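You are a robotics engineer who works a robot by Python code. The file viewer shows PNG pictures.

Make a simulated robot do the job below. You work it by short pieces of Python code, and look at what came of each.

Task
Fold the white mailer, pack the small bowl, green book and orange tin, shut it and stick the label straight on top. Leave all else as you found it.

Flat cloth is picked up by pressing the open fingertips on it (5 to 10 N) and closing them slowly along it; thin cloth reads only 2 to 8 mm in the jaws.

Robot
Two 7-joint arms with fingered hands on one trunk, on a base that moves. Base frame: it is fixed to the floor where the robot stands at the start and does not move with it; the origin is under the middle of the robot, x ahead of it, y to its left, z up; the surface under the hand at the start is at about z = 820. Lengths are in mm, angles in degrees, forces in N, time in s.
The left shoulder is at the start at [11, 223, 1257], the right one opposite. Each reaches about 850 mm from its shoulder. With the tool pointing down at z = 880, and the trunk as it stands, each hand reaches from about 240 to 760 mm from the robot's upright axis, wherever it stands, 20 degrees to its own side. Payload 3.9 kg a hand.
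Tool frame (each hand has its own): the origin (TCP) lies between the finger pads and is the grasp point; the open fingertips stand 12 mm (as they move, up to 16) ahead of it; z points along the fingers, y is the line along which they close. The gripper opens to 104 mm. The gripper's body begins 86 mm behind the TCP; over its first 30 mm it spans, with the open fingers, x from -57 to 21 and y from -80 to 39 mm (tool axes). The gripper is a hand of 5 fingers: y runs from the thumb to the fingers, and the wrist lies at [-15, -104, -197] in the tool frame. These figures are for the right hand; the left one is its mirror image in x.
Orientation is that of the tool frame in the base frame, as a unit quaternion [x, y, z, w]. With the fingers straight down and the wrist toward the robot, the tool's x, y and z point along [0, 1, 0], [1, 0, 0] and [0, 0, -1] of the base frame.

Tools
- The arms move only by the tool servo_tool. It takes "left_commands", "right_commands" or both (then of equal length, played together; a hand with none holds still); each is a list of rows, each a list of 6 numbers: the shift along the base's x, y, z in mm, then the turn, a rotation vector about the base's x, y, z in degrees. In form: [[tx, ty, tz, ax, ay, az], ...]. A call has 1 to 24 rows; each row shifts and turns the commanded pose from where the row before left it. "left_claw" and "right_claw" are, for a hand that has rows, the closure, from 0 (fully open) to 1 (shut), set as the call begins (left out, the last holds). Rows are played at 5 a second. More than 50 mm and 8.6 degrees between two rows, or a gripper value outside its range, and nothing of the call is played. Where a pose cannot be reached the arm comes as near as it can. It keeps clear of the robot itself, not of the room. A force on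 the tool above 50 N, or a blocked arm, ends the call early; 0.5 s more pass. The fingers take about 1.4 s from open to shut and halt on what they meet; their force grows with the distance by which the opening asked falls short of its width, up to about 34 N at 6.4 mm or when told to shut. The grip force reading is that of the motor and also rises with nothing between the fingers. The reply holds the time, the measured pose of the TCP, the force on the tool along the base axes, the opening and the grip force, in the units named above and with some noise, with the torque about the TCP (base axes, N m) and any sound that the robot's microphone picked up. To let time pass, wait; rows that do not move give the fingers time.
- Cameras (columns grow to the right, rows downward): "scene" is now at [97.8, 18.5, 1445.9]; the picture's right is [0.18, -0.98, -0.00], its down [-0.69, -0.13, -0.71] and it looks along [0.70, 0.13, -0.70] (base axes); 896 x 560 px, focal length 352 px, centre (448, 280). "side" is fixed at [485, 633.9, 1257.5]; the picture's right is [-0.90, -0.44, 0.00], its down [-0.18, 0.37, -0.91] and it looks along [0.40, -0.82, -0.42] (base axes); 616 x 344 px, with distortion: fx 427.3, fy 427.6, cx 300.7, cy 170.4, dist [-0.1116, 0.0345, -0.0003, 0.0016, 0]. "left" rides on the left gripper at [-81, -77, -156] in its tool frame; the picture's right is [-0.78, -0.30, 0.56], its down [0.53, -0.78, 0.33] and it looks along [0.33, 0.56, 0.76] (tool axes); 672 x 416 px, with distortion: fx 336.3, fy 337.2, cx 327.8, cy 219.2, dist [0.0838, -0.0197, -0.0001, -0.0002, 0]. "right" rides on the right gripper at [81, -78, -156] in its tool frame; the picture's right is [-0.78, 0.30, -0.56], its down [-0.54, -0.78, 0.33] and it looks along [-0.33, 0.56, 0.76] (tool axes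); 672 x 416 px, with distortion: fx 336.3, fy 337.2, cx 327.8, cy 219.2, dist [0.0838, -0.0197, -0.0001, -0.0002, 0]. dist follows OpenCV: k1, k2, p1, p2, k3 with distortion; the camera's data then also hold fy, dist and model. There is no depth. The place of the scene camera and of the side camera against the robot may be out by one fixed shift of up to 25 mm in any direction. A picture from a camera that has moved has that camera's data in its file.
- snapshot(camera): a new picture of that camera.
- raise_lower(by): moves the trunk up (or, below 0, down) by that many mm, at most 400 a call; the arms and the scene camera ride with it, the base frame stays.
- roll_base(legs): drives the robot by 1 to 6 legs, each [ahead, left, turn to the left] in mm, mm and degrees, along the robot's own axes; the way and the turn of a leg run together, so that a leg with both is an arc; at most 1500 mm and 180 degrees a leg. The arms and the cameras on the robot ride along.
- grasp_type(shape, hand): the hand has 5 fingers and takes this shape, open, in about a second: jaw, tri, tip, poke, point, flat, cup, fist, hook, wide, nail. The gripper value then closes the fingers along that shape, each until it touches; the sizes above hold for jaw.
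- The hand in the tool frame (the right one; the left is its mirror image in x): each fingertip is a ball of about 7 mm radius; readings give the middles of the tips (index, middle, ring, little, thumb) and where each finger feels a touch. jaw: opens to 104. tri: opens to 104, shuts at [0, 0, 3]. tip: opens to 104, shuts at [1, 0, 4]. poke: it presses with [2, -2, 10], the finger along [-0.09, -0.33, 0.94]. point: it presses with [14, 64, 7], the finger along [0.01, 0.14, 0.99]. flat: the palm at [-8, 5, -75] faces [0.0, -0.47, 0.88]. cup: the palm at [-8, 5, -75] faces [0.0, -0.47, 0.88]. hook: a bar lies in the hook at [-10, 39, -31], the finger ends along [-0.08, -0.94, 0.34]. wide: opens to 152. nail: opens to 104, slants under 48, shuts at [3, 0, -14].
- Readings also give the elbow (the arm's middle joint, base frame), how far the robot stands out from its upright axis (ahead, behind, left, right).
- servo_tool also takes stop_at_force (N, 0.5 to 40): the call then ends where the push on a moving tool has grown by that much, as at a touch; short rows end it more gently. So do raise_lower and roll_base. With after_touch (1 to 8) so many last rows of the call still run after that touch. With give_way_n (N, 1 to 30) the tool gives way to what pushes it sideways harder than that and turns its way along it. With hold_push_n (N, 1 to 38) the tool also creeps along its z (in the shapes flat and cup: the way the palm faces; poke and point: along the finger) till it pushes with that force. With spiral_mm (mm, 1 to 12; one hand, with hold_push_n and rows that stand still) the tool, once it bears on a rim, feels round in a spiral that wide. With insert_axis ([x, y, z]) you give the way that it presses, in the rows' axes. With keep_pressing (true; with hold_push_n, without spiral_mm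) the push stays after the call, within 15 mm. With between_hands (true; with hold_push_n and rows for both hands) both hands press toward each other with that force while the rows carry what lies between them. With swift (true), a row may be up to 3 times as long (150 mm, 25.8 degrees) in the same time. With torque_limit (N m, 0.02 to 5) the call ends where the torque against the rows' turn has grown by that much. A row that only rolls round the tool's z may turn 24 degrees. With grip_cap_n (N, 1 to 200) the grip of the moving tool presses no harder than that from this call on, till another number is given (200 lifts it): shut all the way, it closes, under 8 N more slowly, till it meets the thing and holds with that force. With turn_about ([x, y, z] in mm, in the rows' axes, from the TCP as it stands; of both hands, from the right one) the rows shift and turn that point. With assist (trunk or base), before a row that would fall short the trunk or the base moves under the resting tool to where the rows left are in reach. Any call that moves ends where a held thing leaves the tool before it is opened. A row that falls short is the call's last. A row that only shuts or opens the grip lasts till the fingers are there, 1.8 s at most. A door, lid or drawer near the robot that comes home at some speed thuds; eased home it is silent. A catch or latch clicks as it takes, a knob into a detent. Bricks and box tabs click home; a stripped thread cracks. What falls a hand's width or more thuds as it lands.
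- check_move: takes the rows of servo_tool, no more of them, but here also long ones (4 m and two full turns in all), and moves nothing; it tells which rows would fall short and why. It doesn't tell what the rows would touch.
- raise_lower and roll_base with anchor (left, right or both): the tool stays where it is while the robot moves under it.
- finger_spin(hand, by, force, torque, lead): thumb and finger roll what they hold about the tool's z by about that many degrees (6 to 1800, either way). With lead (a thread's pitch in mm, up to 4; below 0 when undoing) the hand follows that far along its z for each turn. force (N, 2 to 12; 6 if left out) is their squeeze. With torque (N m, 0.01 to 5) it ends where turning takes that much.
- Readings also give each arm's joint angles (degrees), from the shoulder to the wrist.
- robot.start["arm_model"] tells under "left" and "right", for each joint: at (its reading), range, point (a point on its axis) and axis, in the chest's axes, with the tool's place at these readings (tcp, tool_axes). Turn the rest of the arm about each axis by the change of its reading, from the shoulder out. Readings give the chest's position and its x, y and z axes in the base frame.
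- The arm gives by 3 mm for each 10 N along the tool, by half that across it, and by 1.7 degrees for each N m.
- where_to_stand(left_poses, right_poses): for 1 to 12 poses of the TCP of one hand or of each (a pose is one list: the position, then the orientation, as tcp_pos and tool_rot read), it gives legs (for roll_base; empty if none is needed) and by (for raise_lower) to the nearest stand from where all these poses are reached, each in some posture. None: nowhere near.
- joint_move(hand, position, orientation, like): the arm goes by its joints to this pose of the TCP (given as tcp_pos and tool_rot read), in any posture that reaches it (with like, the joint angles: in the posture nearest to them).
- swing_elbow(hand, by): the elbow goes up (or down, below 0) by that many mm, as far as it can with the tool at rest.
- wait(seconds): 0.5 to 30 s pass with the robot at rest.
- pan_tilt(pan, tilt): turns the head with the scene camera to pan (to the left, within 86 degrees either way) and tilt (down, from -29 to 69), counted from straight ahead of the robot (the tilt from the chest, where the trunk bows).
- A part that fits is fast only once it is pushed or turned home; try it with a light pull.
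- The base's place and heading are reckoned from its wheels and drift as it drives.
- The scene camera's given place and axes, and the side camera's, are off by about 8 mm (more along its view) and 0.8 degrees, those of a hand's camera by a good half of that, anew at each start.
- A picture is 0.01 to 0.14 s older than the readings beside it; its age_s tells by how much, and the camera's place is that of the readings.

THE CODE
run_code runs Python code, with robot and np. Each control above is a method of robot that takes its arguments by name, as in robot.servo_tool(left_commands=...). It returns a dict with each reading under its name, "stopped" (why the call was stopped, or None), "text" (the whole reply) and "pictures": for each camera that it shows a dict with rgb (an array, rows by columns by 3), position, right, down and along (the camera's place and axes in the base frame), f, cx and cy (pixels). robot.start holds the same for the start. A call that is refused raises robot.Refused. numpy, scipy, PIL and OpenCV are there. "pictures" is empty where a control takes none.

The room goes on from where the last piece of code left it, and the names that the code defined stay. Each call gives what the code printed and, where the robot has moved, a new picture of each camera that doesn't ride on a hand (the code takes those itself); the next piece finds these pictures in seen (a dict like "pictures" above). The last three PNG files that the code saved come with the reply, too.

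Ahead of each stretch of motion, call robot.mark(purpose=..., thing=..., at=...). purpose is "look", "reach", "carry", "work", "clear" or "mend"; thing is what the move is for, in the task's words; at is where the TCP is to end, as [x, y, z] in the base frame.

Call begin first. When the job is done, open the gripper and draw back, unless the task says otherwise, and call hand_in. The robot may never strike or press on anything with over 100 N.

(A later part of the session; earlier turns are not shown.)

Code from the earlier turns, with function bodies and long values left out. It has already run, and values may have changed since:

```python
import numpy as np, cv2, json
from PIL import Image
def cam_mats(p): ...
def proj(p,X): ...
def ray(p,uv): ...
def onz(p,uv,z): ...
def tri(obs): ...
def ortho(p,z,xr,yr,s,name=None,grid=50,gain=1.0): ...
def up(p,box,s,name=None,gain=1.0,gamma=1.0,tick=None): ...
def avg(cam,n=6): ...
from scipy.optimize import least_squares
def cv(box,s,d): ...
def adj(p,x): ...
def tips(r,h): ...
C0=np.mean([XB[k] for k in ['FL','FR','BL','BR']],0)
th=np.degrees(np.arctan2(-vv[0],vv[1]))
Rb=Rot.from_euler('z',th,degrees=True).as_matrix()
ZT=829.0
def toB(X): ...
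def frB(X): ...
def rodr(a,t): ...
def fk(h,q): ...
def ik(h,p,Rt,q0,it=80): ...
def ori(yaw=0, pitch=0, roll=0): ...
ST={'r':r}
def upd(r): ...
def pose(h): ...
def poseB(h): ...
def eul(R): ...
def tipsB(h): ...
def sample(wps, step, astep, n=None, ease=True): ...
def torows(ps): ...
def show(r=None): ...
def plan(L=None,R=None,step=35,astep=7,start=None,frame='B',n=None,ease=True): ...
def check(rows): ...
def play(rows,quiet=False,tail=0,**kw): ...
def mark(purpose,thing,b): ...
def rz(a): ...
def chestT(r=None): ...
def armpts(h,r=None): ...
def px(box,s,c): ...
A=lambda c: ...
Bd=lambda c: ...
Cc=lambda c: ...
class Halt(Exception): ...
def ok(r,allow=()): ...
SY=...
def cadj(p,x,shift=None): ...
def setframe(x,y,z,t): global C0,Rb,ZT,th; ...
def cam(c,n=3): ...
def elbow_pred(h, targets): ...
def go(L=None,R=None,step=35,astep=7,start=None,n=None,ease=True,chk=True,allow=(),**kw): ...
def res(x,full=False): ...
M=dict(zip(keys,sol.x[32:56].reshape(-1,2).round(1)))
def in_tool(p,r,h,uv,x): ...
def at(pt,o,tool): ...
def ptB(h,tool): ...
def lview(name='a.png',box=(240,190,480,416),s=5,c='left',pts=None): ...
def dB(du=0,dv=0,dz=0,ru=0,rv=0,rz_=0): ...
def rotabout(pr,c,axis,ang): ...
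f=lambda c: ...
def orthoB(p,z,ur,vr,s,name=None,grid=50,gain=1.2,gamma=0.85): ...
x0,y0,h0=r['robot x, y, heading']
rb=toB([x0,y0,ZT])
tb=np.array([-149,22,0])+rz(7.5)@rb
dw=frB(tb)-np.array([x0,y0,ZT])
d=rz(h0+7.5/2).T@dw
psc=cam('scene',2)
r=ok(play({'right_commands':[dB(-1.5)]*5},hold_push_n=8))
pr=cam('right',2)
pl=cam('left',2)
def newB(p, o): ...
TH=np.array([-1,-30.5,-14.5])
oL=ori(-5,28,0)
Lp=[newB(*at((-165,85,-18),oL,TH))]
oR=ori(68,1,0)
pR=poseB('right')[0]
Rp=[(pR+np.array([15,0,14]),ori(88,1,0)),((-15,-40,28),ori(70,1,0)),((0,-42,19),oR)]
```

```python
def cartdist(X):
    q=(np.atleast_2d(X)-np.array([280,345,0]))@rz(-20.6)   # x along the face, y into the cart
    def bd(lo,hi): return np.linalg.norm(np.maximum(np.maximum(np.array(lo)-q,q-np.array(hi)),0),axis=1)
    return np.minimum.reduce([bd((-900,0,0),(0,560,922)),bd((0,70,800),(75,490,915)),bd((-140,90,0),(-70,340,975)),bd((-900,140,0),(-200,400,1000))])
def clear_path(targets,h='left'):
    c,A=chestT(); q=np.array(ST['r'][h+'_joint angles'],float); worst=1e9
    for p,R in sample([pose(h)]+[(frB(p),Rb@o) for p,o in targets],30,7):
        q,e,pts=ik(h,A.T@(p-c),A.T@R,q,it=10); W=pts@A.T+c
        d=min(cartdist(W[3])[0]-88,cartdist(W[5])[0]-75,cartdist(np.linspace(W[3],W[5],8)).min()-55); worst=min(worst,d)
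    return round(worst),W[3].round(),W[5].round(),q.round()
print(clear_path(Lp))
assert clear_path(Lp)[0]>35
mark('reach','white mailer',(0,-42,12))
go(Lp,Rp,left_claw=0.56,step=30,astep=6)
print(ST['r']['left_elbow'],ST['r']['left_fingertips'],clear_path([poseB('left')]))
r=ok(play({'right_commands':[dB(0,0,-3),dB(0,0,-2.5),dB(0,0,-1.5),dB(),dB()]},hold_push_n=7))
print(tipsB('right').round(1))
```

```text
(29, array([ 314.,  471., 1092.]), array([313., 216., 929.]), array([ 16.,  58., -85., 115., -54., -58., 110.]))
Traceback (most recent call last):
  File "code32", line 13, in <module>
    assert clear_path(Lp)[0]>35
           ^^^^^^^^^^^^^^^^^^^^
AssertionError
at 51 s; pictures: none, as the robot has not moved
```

```python
oL=ori(0,23,0)
Lp=[newB(*at((-165,72,-15),oL,TH))]
print(clear_path(Lp))
assert clear_path(Lp)[0]>40
mark('reach','white mailer',(0,-42,12))
go(Lp,Rp,left_claw=0.56,step=30,astep=6)
print(ST['r']['left_elbow'],ST['r']['left_fingertips'],clear_path([poseB('left')]))
r=ok(play({'right_commands':[dB(0,0,-3),dB(0,0,-2.5),dB(0,0,-1.5),dB(),dB()]},hold_push_n=7))
print(tipsB('right').round(1))
```

```text
(41, array([ 324.,  458., 1083.]), array([313., 188., 945.]), array([ 19.,  55., -86., 118., -42., -65., 104.]))
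t 52.6 stopped None
l B [-289.1   26.6  -16.3] ypr [ 7.3 22.9 -0.1] F [-0.3  0.1  0. ] M [0.   0.01 0.  ] w 45.3 g 0.1 nail
r B [ -1.2 -43.6  13.2] ypr [68.2  0.8  0.4] F [ 0.3 -0.3  0.5] M [ 0.02 -0.01 -0.04] w 103.6 g 0.2 jaw
  | right_touch: [-, [-11.1, 61.6, 12.7], -, -, -]
  | left joints allow a turn about the tool's z of: [100.0, -140.0]
  | right joints allow a turn about the tool's z of: [0.0, 0.0]
  | stops so far: 2
[321.8, 459.3, 1085.0] [[-0.1, 30.0, -13.6], [8.5, -3.5, -47.1], [24.6, -6.8, -55.3], [36.6, -7.9, -61.4], [-0.5, -30.0, -15.0]] (40, array([ 321.,  460., 1084.]), array([314., 190., 945.]), array([ 18.,  55., -85., 118., -43., -64., 104.]))
t 54.1 stopped None
l B [-290.3   27.5  -15.7] ypr [ 7.3 22.9 -0.1] F [0.2 0.5 0.3] M [0.   0.01 0.02] w 45.3 g 0.1 nail
r B [  0.1 -40.4  12.6] ypr [68.2  1.6  0. ] F [-1.8 -3.4  8.6] M [ 0.3  -0.22  0.04] w 103.6 g 0.0 jaw
  | left_mean force: [0.14, -0.13, -0.38]
  | right_mean force: [-3.31, -1.51, 10.15]
  | right_touch: [-, [-9.7, 62.2, 11.8], -, -, [0.1, -60.4, 8.5]]
  | right joints allow a turn about the tool's z of: [0.0, 0.0]
  | stops so far: 2
[[ 16.4  15.1  11.6]
 [ 32.8   9.8  10. ]
 [ 47.8   3.3  14.1]
 [ 61.2  -3.9  32.8]
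 [-21.4 -96.5   9. ]]
at 54 s; pictures: scene, side
```

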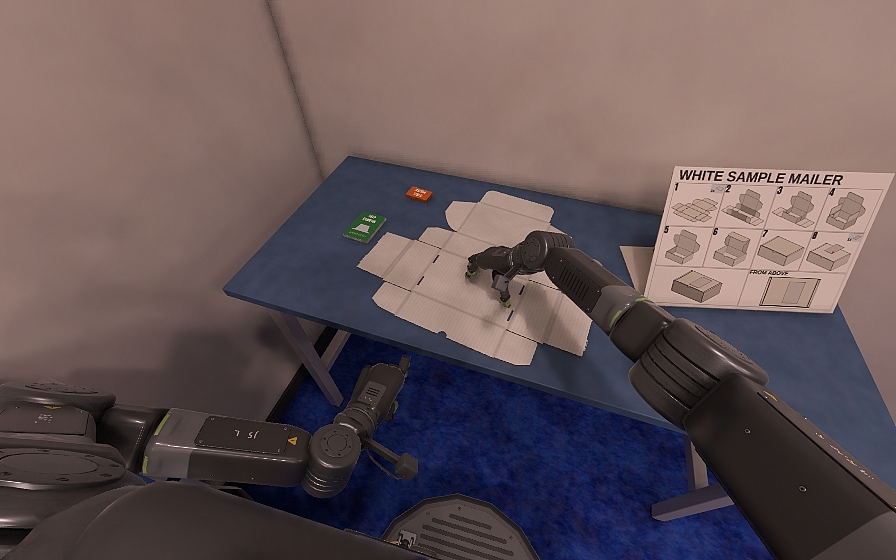

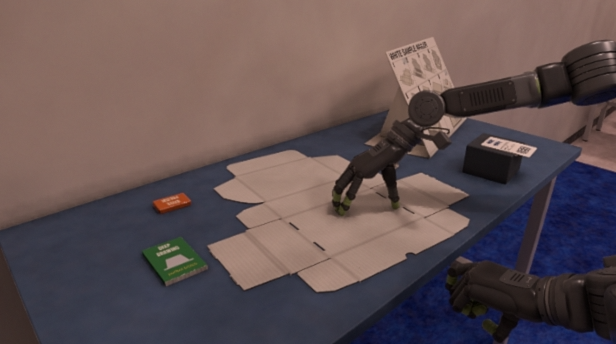

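```python
def blank_pts():
    return {k:np.array([M[v[0]][0]*v[1],M[v[0]][1]*v[2],2.]) for k,v in SY.items()}
pR,oR_=poseB('right')
def dragpose(f):
    return (np.array([-146*f,-30*f,0])+rz(7.5*f)@pR,rz(7.5*f)@oR_)
mark('carry','white mailer',dragpose(1)[0])
r=go(R=[dragpose(0.2),dragpose(0.4)],step=9,hold_push_n=7)
psc=cam('scene',2)
orthoB(psc,2,(-400,350),(-550,450),1.6,'a.png')
```

```text
t 56.3 stopped None
l B [-287.8   27.3  -15.8] ypr [ 7.3 22.9 -0.1] F [-0.6 -0.2  0.7] M [-0.01 -0.    0.01] w 45.3 g 0.1 nail
r B [-55.5 -51.7  12.3] ypr [71.1  1.3 -0.1] F [0.6 0.2 7.2] M [ 0.29 -0.15 -0.01] w 103.3 g 0.0 jaw
  | right_touch: [-, [-10.0, 60.9, 10.5], -, -, [1.0, -59.8, 8.3]]
  | right joints allow a turn about the tool's z of: [100.0, -30.0]
  | stops so far: 2
at 56 s; pictures: scene, side, a.png
```

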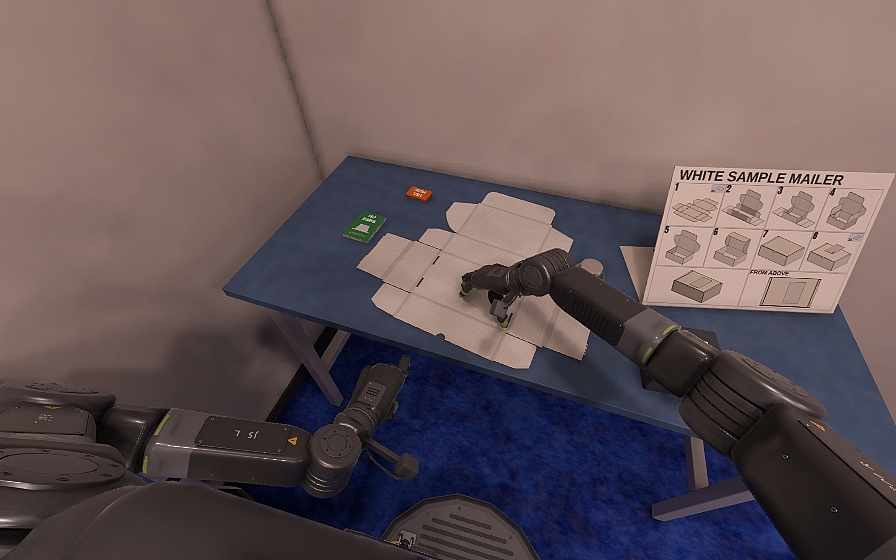

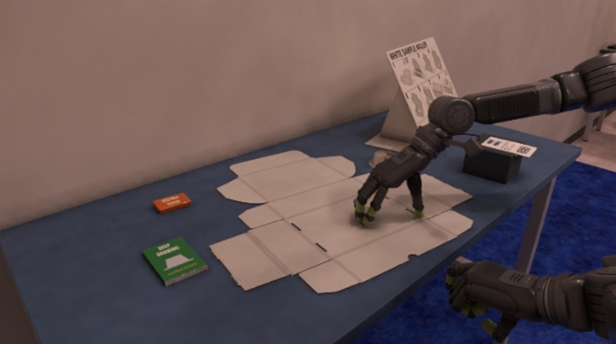

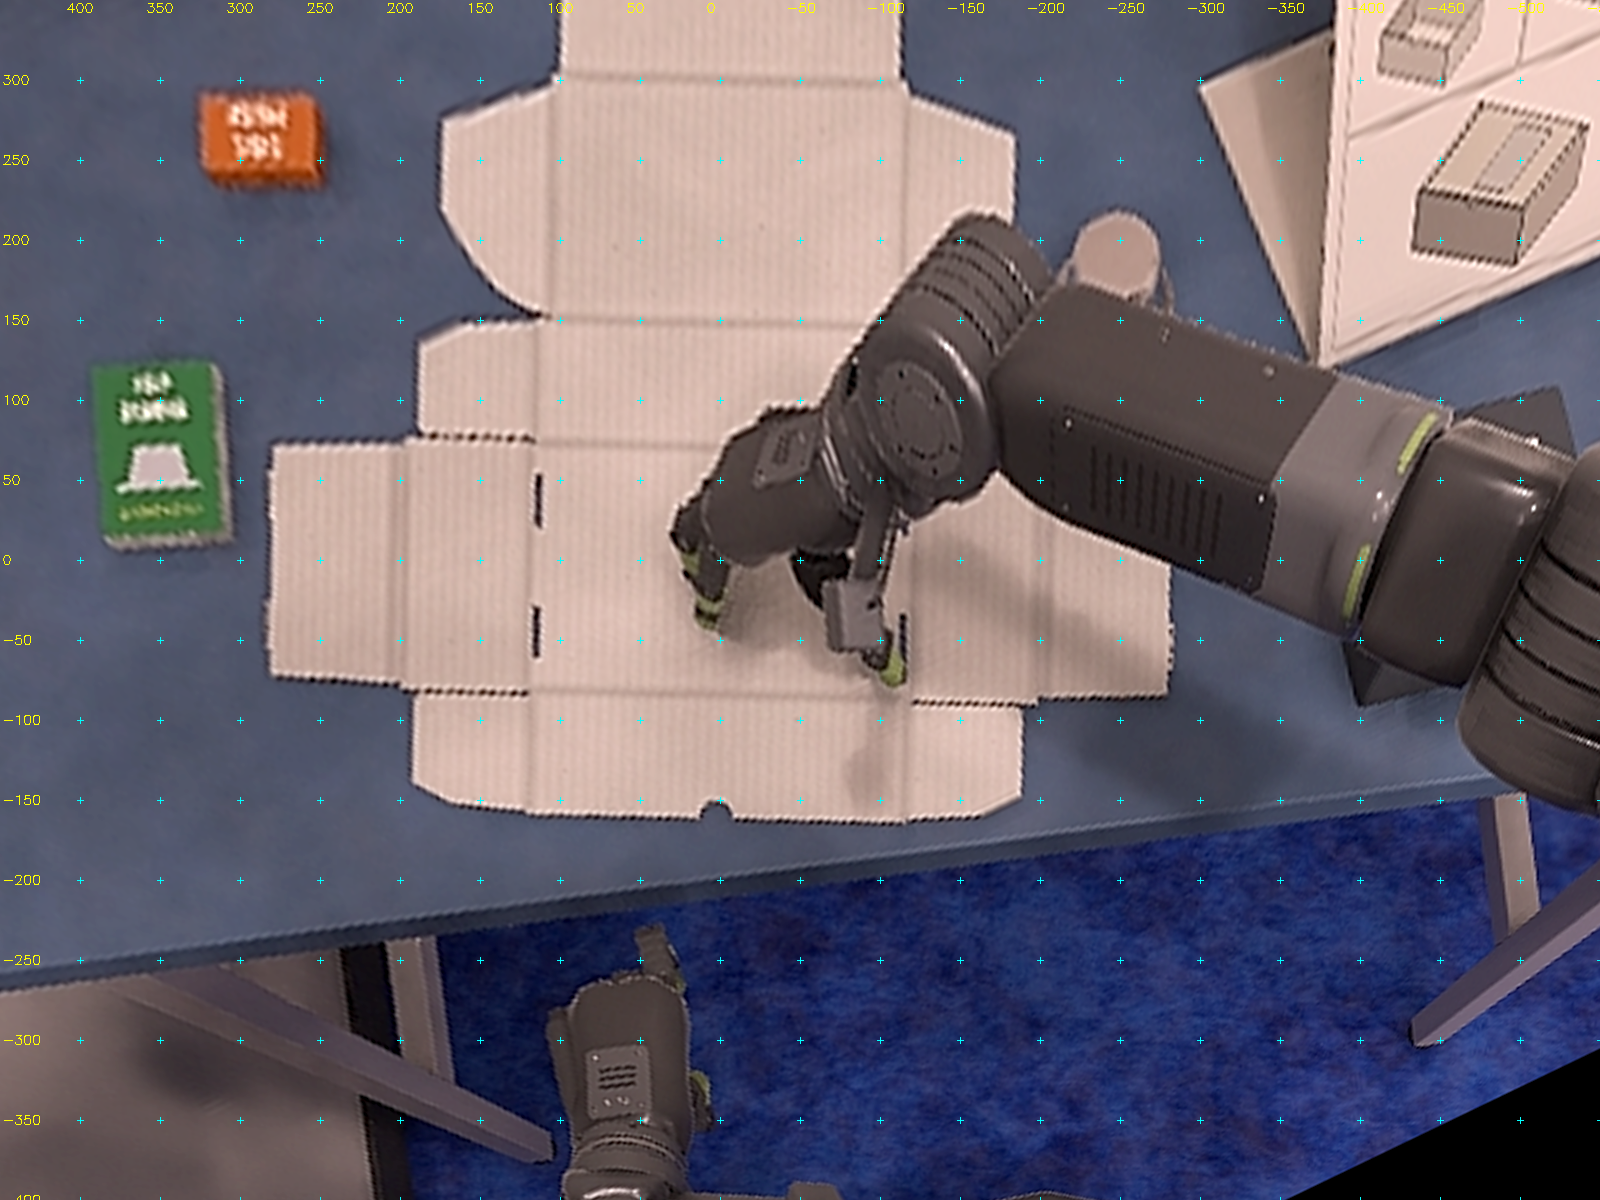

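```python
mark('mend','white mailer, drag to the table edge',(-8,-40,12))
oR=ori(68,0,0); pR=poseB('right')[0]
go(R=[(pR+np.array([12,3,14]),oR),((-10,-40,26),oR)],step=20,quiet=True)
r=ok(upd(robot.grasp_type(shape='tip',hand='right'))); show(); print(r['right_fingertips'])
z=poseB('right')[0][2]
r=ok(play({'right_commands':[dB(0,0,-(z-12)*f) for f in (0.4,0.35,0.25)]+[dB()]*3},hold_push_n=7))
print(tipsB('right').round(1))
pR,oR_=poseB('right'); c0=np.array([-9.5,0,0])
def dragpose(f):
    return (c0+(np.array([-149,-30,0])-c0)*f+rz(8.8*f)@(pR-c0),rz(8.8*f)@oR_)
mark('carry','white mailer',dragpose(1)[0])
r=go(R=[dragpose(0.25)],step=7,hold_push_n=7)
psc=cam('scene',2)
orthoB(psc,2,(-400,350),(-550,450),1.6,'a.png')
```

```text
t 58.9 stopped None
l B [-288.4   25.8  -14.9] ypr [ 7.3 22.8 -0. ] F [-0.1  0.8  0.5] M [ 0.03  0.04 -0.01] w 45.3 g 0.0 nail
r B [-11.3 -42.9  20.2] ypr [68.  -0.6  0.2] F [ 0.6  0.2 -0.1] M [-0.04  0.    0.  ] w 100.5 g 0.1 tip
  | stops so far: 2
[[1.1, 55.4, 3.0], [-9.0, -3.9, -45.8], [-25.5, -7.3, -53.1], [-36.3, -8.9, -57.2], [0.3, -60.4, 2.6]]
t 60.3 stopped None
l B [-290.2   26.7  -15.1] ypr [ 7.3 22.9 -0.1] F [-0.   0.7 -0.8] M [ 0.01 -0.02 -0.01] w 45.3 g 0.1 nail
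r B [-10.9 -42.4   9.5] ypr [68.1 -0.1  0.3] F [-1.   0.2  7.3] M [ 0.03 -0.03 -0.03] w 91.3 g 0.0 tip
  | left_mean force: [-0.02, -0.19, -0.2]
  | right_mean force: [-0.86, -0.48, 8.15]
  | right_touch: [[1.0, 59.9, 6.7], -, -, -, [-0.2, -61.4, 7.3]]
  | right joints allow a turn about the tool's z of: [80.0, -10.0]
  | stops so far: 2
[[ 10.7  12.3   7.1]
 [ -3.4 -49.1  56.5]
 [ 10.2 -58.6  64.2]
 [ 19.7 -64.4  71. ]
 [-33.6 -99.1   9.1]]
t 62.3 stopped None
l B [-290.    26.7  -15. ] ypr [ 7.3 22.9 -0.1] F [ 0.1 -0.   0.4] M [-0.01  0.   -0.01] w 45.3 g 0.1 nail
r B [-42.2 -49.9  12. ] ypr [69.9  0.1  0. ] F [3.1 0.5 7.8] M [ 0.41 -0.13 -0.14] w 86.8 g 0.0 tip
  | right_touch: [[1.9, 57.9, 9.2], -, -, -, [1.8, -57.0, 9.9]]
  | right joints allow a turn about the tool's z of: [90.0, -30.0]
  | stops so far: 2
at 63 s; pictures: scene, side, a.png
```

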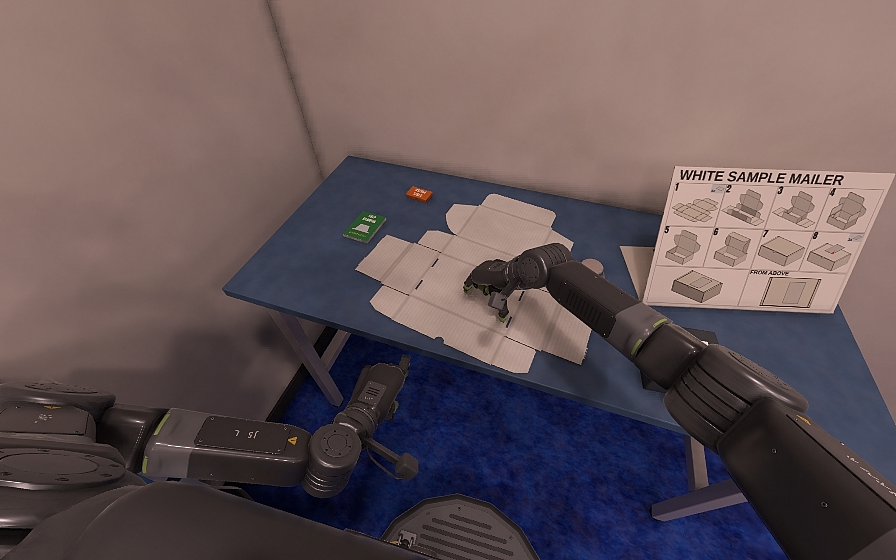

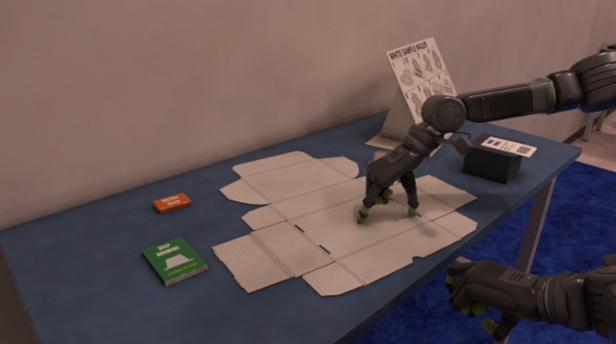

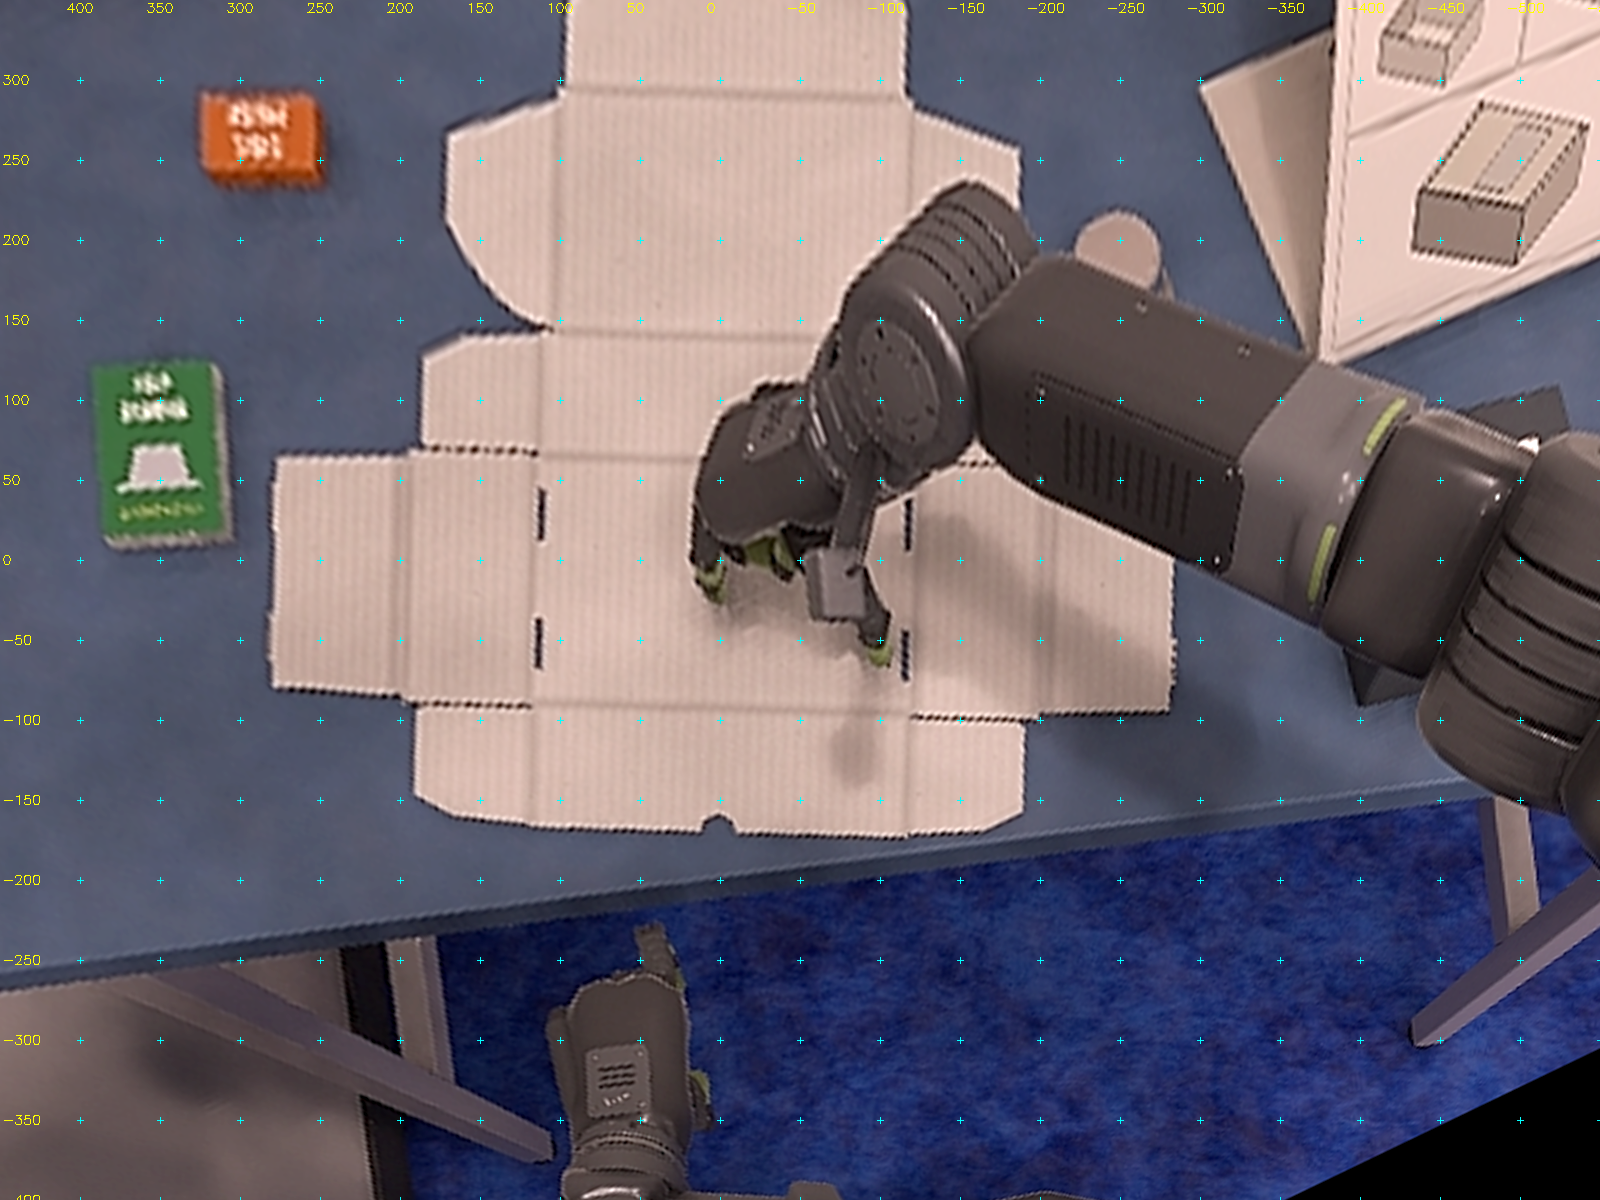

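```python
def fit_ortho(pts,ur,vr,s):
    BP=blank_pts(); A=np.array([BP[k][:2] for k in pts]); Q=np.array([(ur[1]-c[1]/s,vr[1]-c[0]/s) for c in pts.values()])
    f=lambda x:(A@rz(x[2])[:2,:2].T+x[:2]-Q).ravel(); so=least_squares(f,[0,0,0]); return so.x,np.abs(so.fun).max()
bx,e=fit_ortho(dict(sL2=(542,514),sL1=(538,643),sR1=(906,655),sR2=(908,525),iLf=(273,687),iLb=(277,457),iRf=(1169,712),nL=(703,832),nR=(735,833)),(-400,350),(-550,450),1.6); print(bx,e)
def inbox(b,p,o): return (np.r_[b[:2],0]+rz(b[2])@np.array(p,float),rz(b[2])@o)
IX=np.array([0,56,2.6])
bf=np.array([-149,-30,7.5])
oLp=ori(12,-5,0); oRp=ori(15,-5,0)
L1=inbox(bx,*at((92,238,20),oLp,IX)); R1=inbox(bx,*at((92,-238,20),oRp,IX))
pL=poseB('left')[0]
Lp=[(pL+np.array([5,15,45]),ori(8,15,0)),((-160,130,55),ori(10,5,0)),(L1[0]+np.array([-30,-10,15]),L1[1]),L1]
pR=poseB('right')[0]
Rp=[(pR+np.array([3,-10,22]),ori(66,0,0)),(R1[0]+np.array([-10,30,20]),ori(25,-4,0)),R1]
print(clear_path(Lp)); print(elbow_pred('right',Rp))
c=check(plan(Lp,Rp,step=40))
```

```text
[-15.73136735  -2.36321648  -1.57866136] 2.5280553484150516
(40, array([ 489.,  256., 1155.]), array([ 764.,  179., 1053.]), array([ 66.,  23., -77.,  26.,  76., -39.,   3.]))
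(array([ 50.,  27., -65.,  77.,  32., -62.,  48.]), array([ 242., -389., 1092.]), np.float64(1092.0))
CHECK: every row is in reach
left fingertips at the last pose, as now bent (base frame): [[873.0, 127.0, 859.0], [847.0, 145.0, 895.0], [849.0, 162.0, 903.0], [852.0, 172.0, 910.0], [816.0, 145.0, 865.0]]
right fingertips at the last pose, as now bent (base frame): [[653.0, -289.0, 832.0], [601.0, -287.0, 888.0], [595.0, -302.0, 896.0], [591.0, -312.0, 904.0], [549.0, -264.0, 846.0]]
at 65 s; pictures: scene, side
```

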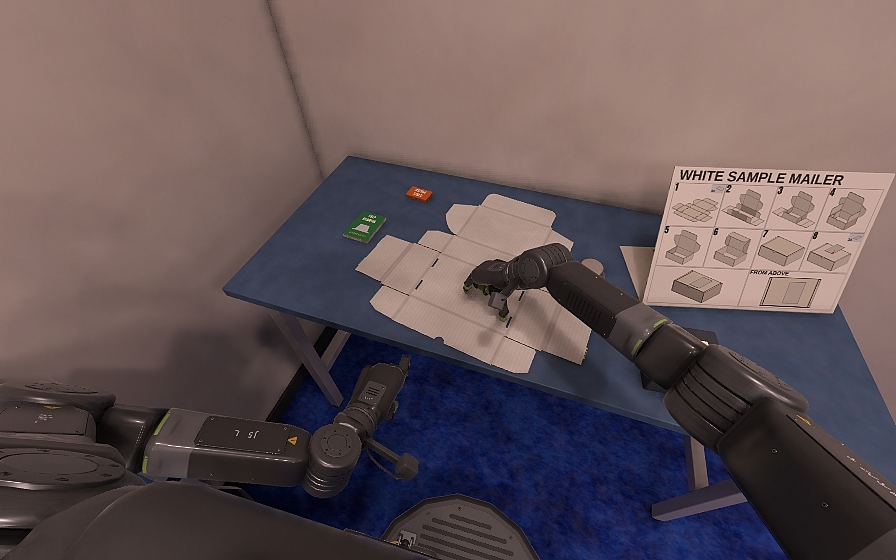

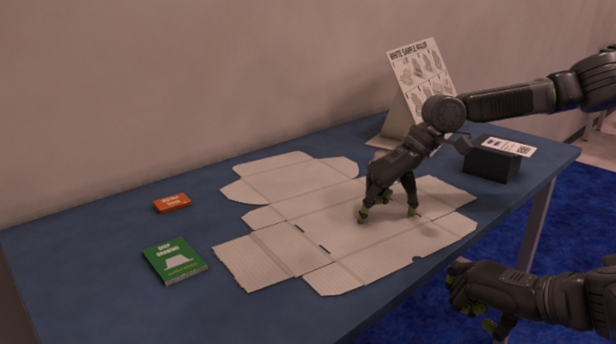

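```python
oLp=ori(12,-3.5,0); oRp=ori(15,-3.5,0)
L1=inbox(bx,*at((88,238,19),oLp,IX)); R1=inbox(bx,*at((88,-238,24),oRp,IX))
Lp=[(pL+np.array([5,15,45]),ori(8,15,0)),((-160,130,55),ori(10,5,0)),(L1[0]+np.array([-30,-10,15]),L1[1]),L1]
Rp=[(pR+np.array([3,-10,26]),ori(66,0,0)),(R1[0]+np.array([-10,30,20]),ori(25,-4,0)),R1]
mark('reach','white mailer, rear edges of the side flaps',L1[0])
go(Lp,Rp,step=40,left_claw=0.0)
print(tipsB('left').round(1)[[0,4]],tipsB('right').round(1)[[0,4]],ST['r']['left_elbow'])
zl=tipsB('left')[0,2]-7.5; zr=tipsB('right')[0,2]-7.5
r=ok(play({'left_commands':[dB(0,0,-zl*f) for f in (0.45,0.35,0.2)]+[dB()]*2,'right_commands':[dB(0,0,-zr*f) for f in (0.45,0.35,0.2)]+[dB()]*2},hold_push_n=2.5))
print(tipsB('left').round(1)[[0,4]],tipsB('right').round(1)[[0,4]])
def pullposes(f):
    b=bx+(bf-bx)*f
    return inbox(b,*at((79,238,7),oLp,IX)),inbox(b,*at((79,-238,7),oRp,IX))
def flat(h,w):
    z=poseB(h)[0][2]; return [(np.r_[p[:2],z],o) for p,o in w]
mark('carry','white mailer',pullposes(1)[0][0])
W=[pullposes(f) for f in (0.0,0.15,0.3)]
r=go(flat('left',[w[0] for w in W]),flat('right',[w[1] for w in W]),step=7,hold_push_n=2.5)
psc=cam('scene',2)
orthoB(psc,2,(-400,350),(-550,450),1.6,'a.png')
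```

```text
t 69.0 stopped None
l B [ 23.7 222.4  23.6] ypr [10.5 -3.4  0.1] F [-0.1 -0.3 -0.3] M [-0.01  0.    0.  ] w 98.0 g 0.1 nail
r B [   9.4 -256.8   24.1] ypr [13.7 -4.4  0.3] F [ 0.1 -0.3 -0.4] M [ 0.01 -0.03 -0.02] w 97.1 g 0.1 tip
  | left joints allow a turn about the tool's z of: [0.0, -50.0]
  | right joints allow a turn about the tool's z of: [90.0, -90.0]
  | stops so far: 2
[[ 80.  231.5  16.7]
 [-34.9 211.3  25.7]] [[  65.2 -242.9   16.4]
 [ -46.9 -270.    27.5]] [482.5, 282.8, 1148.2]
t 70.7 stopped None
l B [ 22.7 221.8   9.9] ypr [10.4 -3.1  0.2] F [-1.  -1.   2.1] M [ 0.06 -0.14 -0.03] w 97.8 g 0.1 nail
r B [   8.8 -257.2   11.6] ypr [13.7 -4.   0.3] F [0.  0.4 2.8] M [ 0.06 -0.18  0.01] w 97.7 g 0.1 tip
  | left_mean force: [-0.25, -0.41, 1.82]
  | left_touch: [[0.1, 58.5, 8.3], -, -, -, -]
  | right_mean force: [-0.22, 0.38, 2.29]
  | right_touch: [[1.0, 58.8, 6.5], -, -, -, -]
  | left joints allow a turn about the tool's z of: [0.0, -50.0]
  | right joints allow a turn about the tool's z of: [90.0, -90.0]
  | stops so far: 2
[[ 79.9 232.4   4.5]
 [-35.8 210.8  11.8]] [[  66.3 -243.1    5.4]
 [ -47.6 -270.5   14.6]]
t 73.5 stopped None
l B [-35.9 216.5  10.9] ypr [13.1 -3.6  0.2] F [2.1 0.  1.9] M [ 0.06 -0.16  0.01] w 96.0 g 0.1 nail
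r B [ -24.2 -260.5   12.6] ypr [15.9 -3.6 -0.1] F [ 1.7 -0.6  4.4] M [ 0.11 -0.25  0.01] w 90.5 g 0.0 tip
  | left_touch: [[-1.5, 60.5, 8.4], -, -, -, -]
  | right_touch: [[3.7, 58.2, 9.4], -, -, -, -]
  | left joints allow a turn about the tool's z of: [10.0, -80.0]
  | right joints allow a turn about the tool's z of: [110.0, -110.0]
  | stops so far: 2
at 74 s; pictures: scene, side, a.png
```

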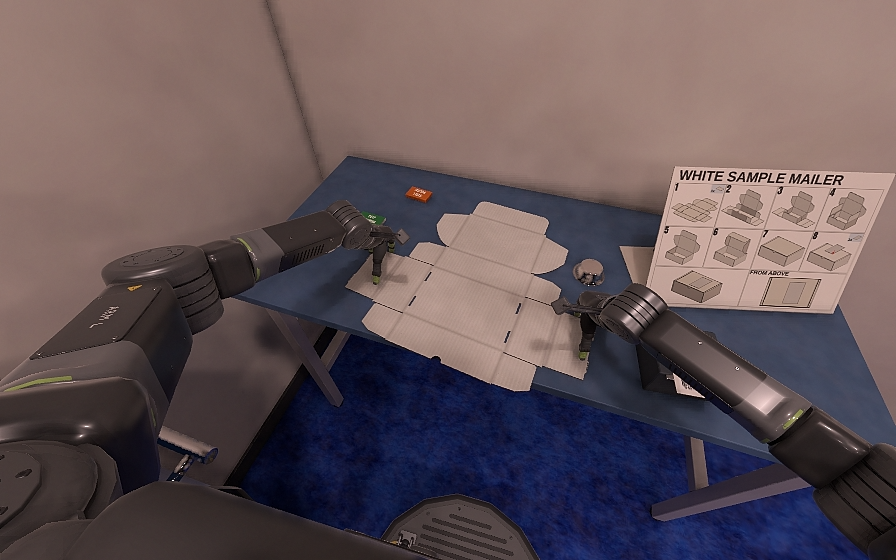

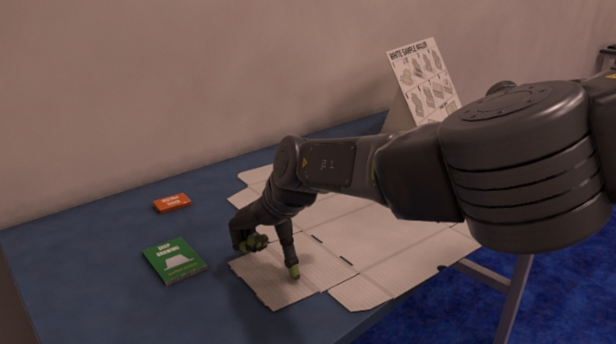

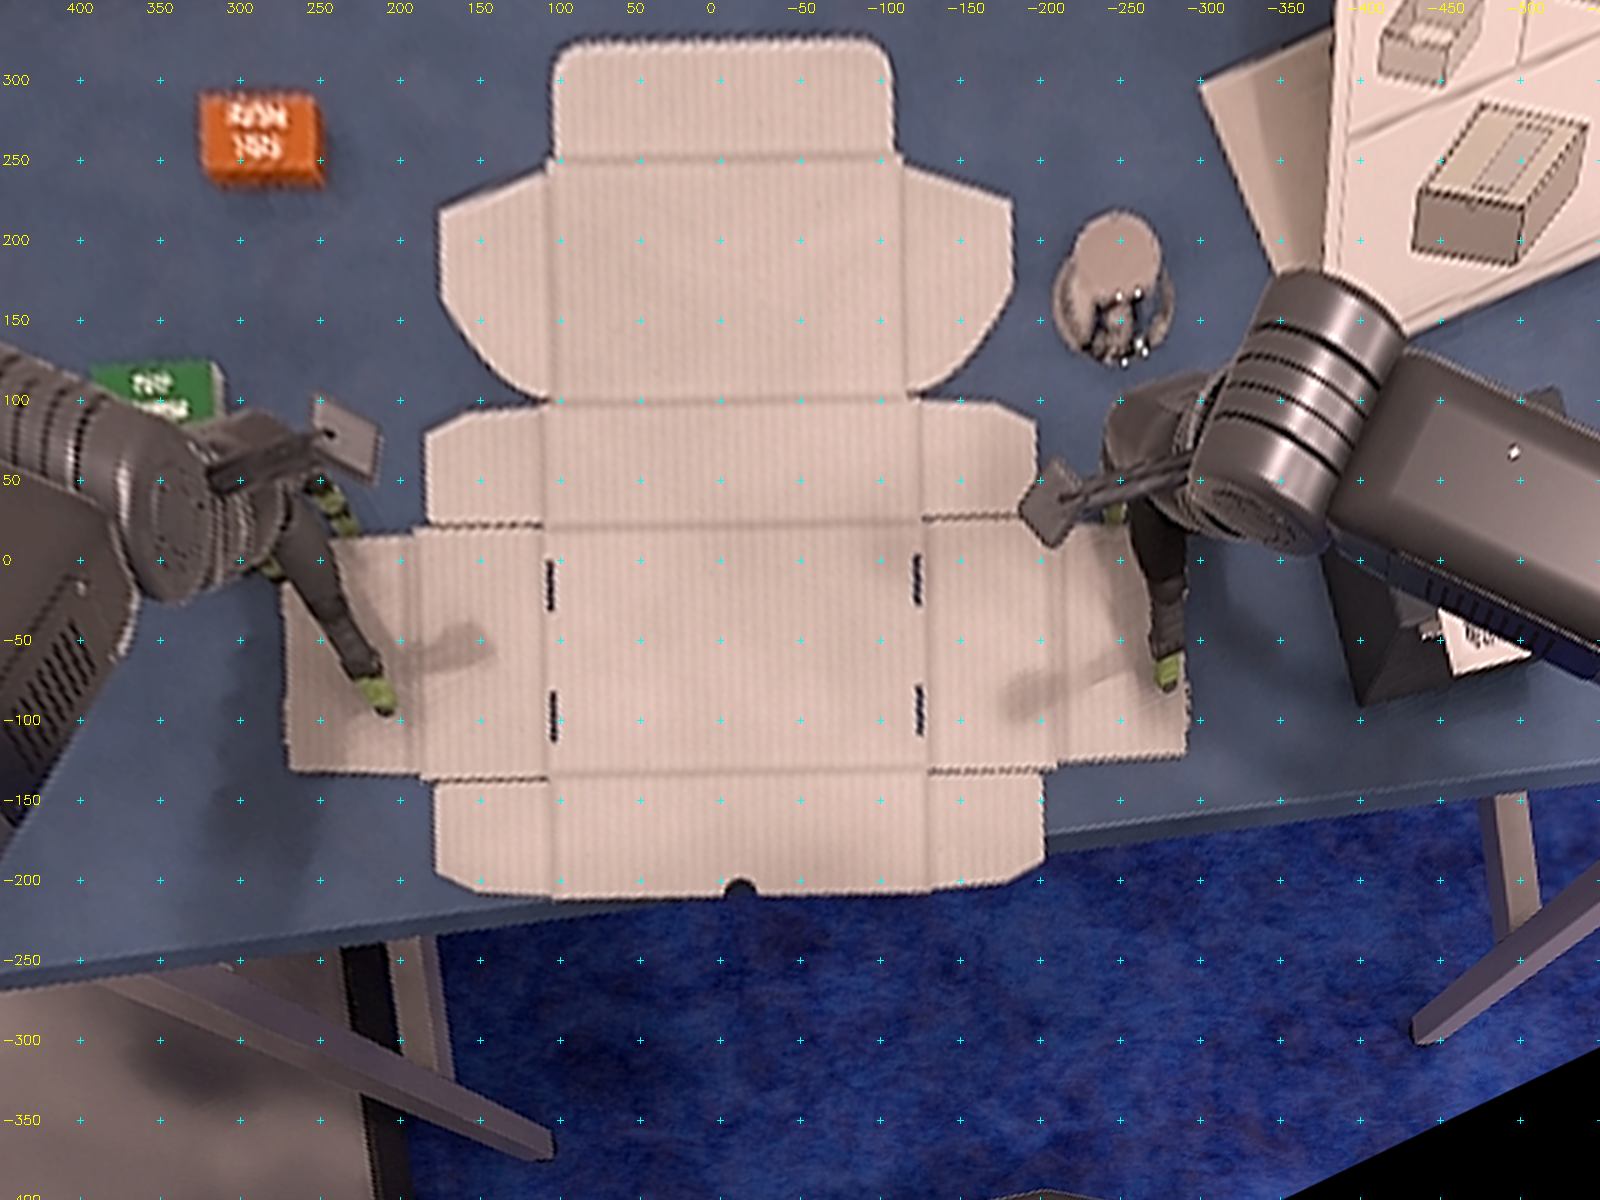

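```python
W=[pullposes(f) for f in (0.55,0.8,1.0)]
print(clear_path(flat('left',[w[0] for w in W])))
r=go(flat('left',[w[0] for w in W]),flat('right',[w[1] for w in W]),step=9,hold_push_n=2.5)
print(r['left_elbow'],tipsB('left').round(1)[[0,4]],tipsB('right').round(1)[[0,4]])
psc=cam('scene',2); pl=cam('left',2); pr=cam('right',2)
OLD=(C0.copy(),th)
q=frB([-149,-30,0]); setframe(q[0],q[1],ZT,th+7.5)
orthoB(psc,2,(-250,450),(-500,500),1.6,'a.png')
Image.fromarray(np.hstack([orthoB(pl,2,(-180,220),(-20,300),2.5,grid=20),orthoB(pr,2,(-180,220),(-300,20),2.5,grid=20)])).save('b.png')
```

```text
(147, array([ 404.,  445., 1155.]), array([ 581.,  230., 1034.]), array([ 48.,  58., -78.,  93.,  34., -48.,  63.]))
t 79.6 stopped None
l B [-154.7  198.    14.1] ypr [19.3 -3.5 -0.2] F [ 1.1 -0.4  2.7] M [ 0.07 -0.15  0.  ] w 91.7 g 0.1 nail
r B [ -91.4 -277.3   13.8] ypr [22.5 -3.6 -0.2] F [1.9 0.5 3.6] M [ 0.03 -0.11 -0.04] w 89.4 g 0.0 tip
  | left_touch: [[-3.0, 53.6, 10.9], -, -, -, -]
  | right_touch: [[3.3, 53.3, 8.9], -, -, -, -]
  | left joints allow a turn about the tool's z of: [30.0, -150.0]
  | right joints allow a turn about the tool's z of: [80.0, -190.0]
  | stops so far: 2
[400.1, 445.6, 1153.1] [[-108.4  212.6    5.8]
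 [-211.1  178.1   15.6]] [[ -47.3 -257.8    5.7]
 [-145.1 -299.1   16.4]]
at 81 s; pictures: scene, side, a.png, b.png
```

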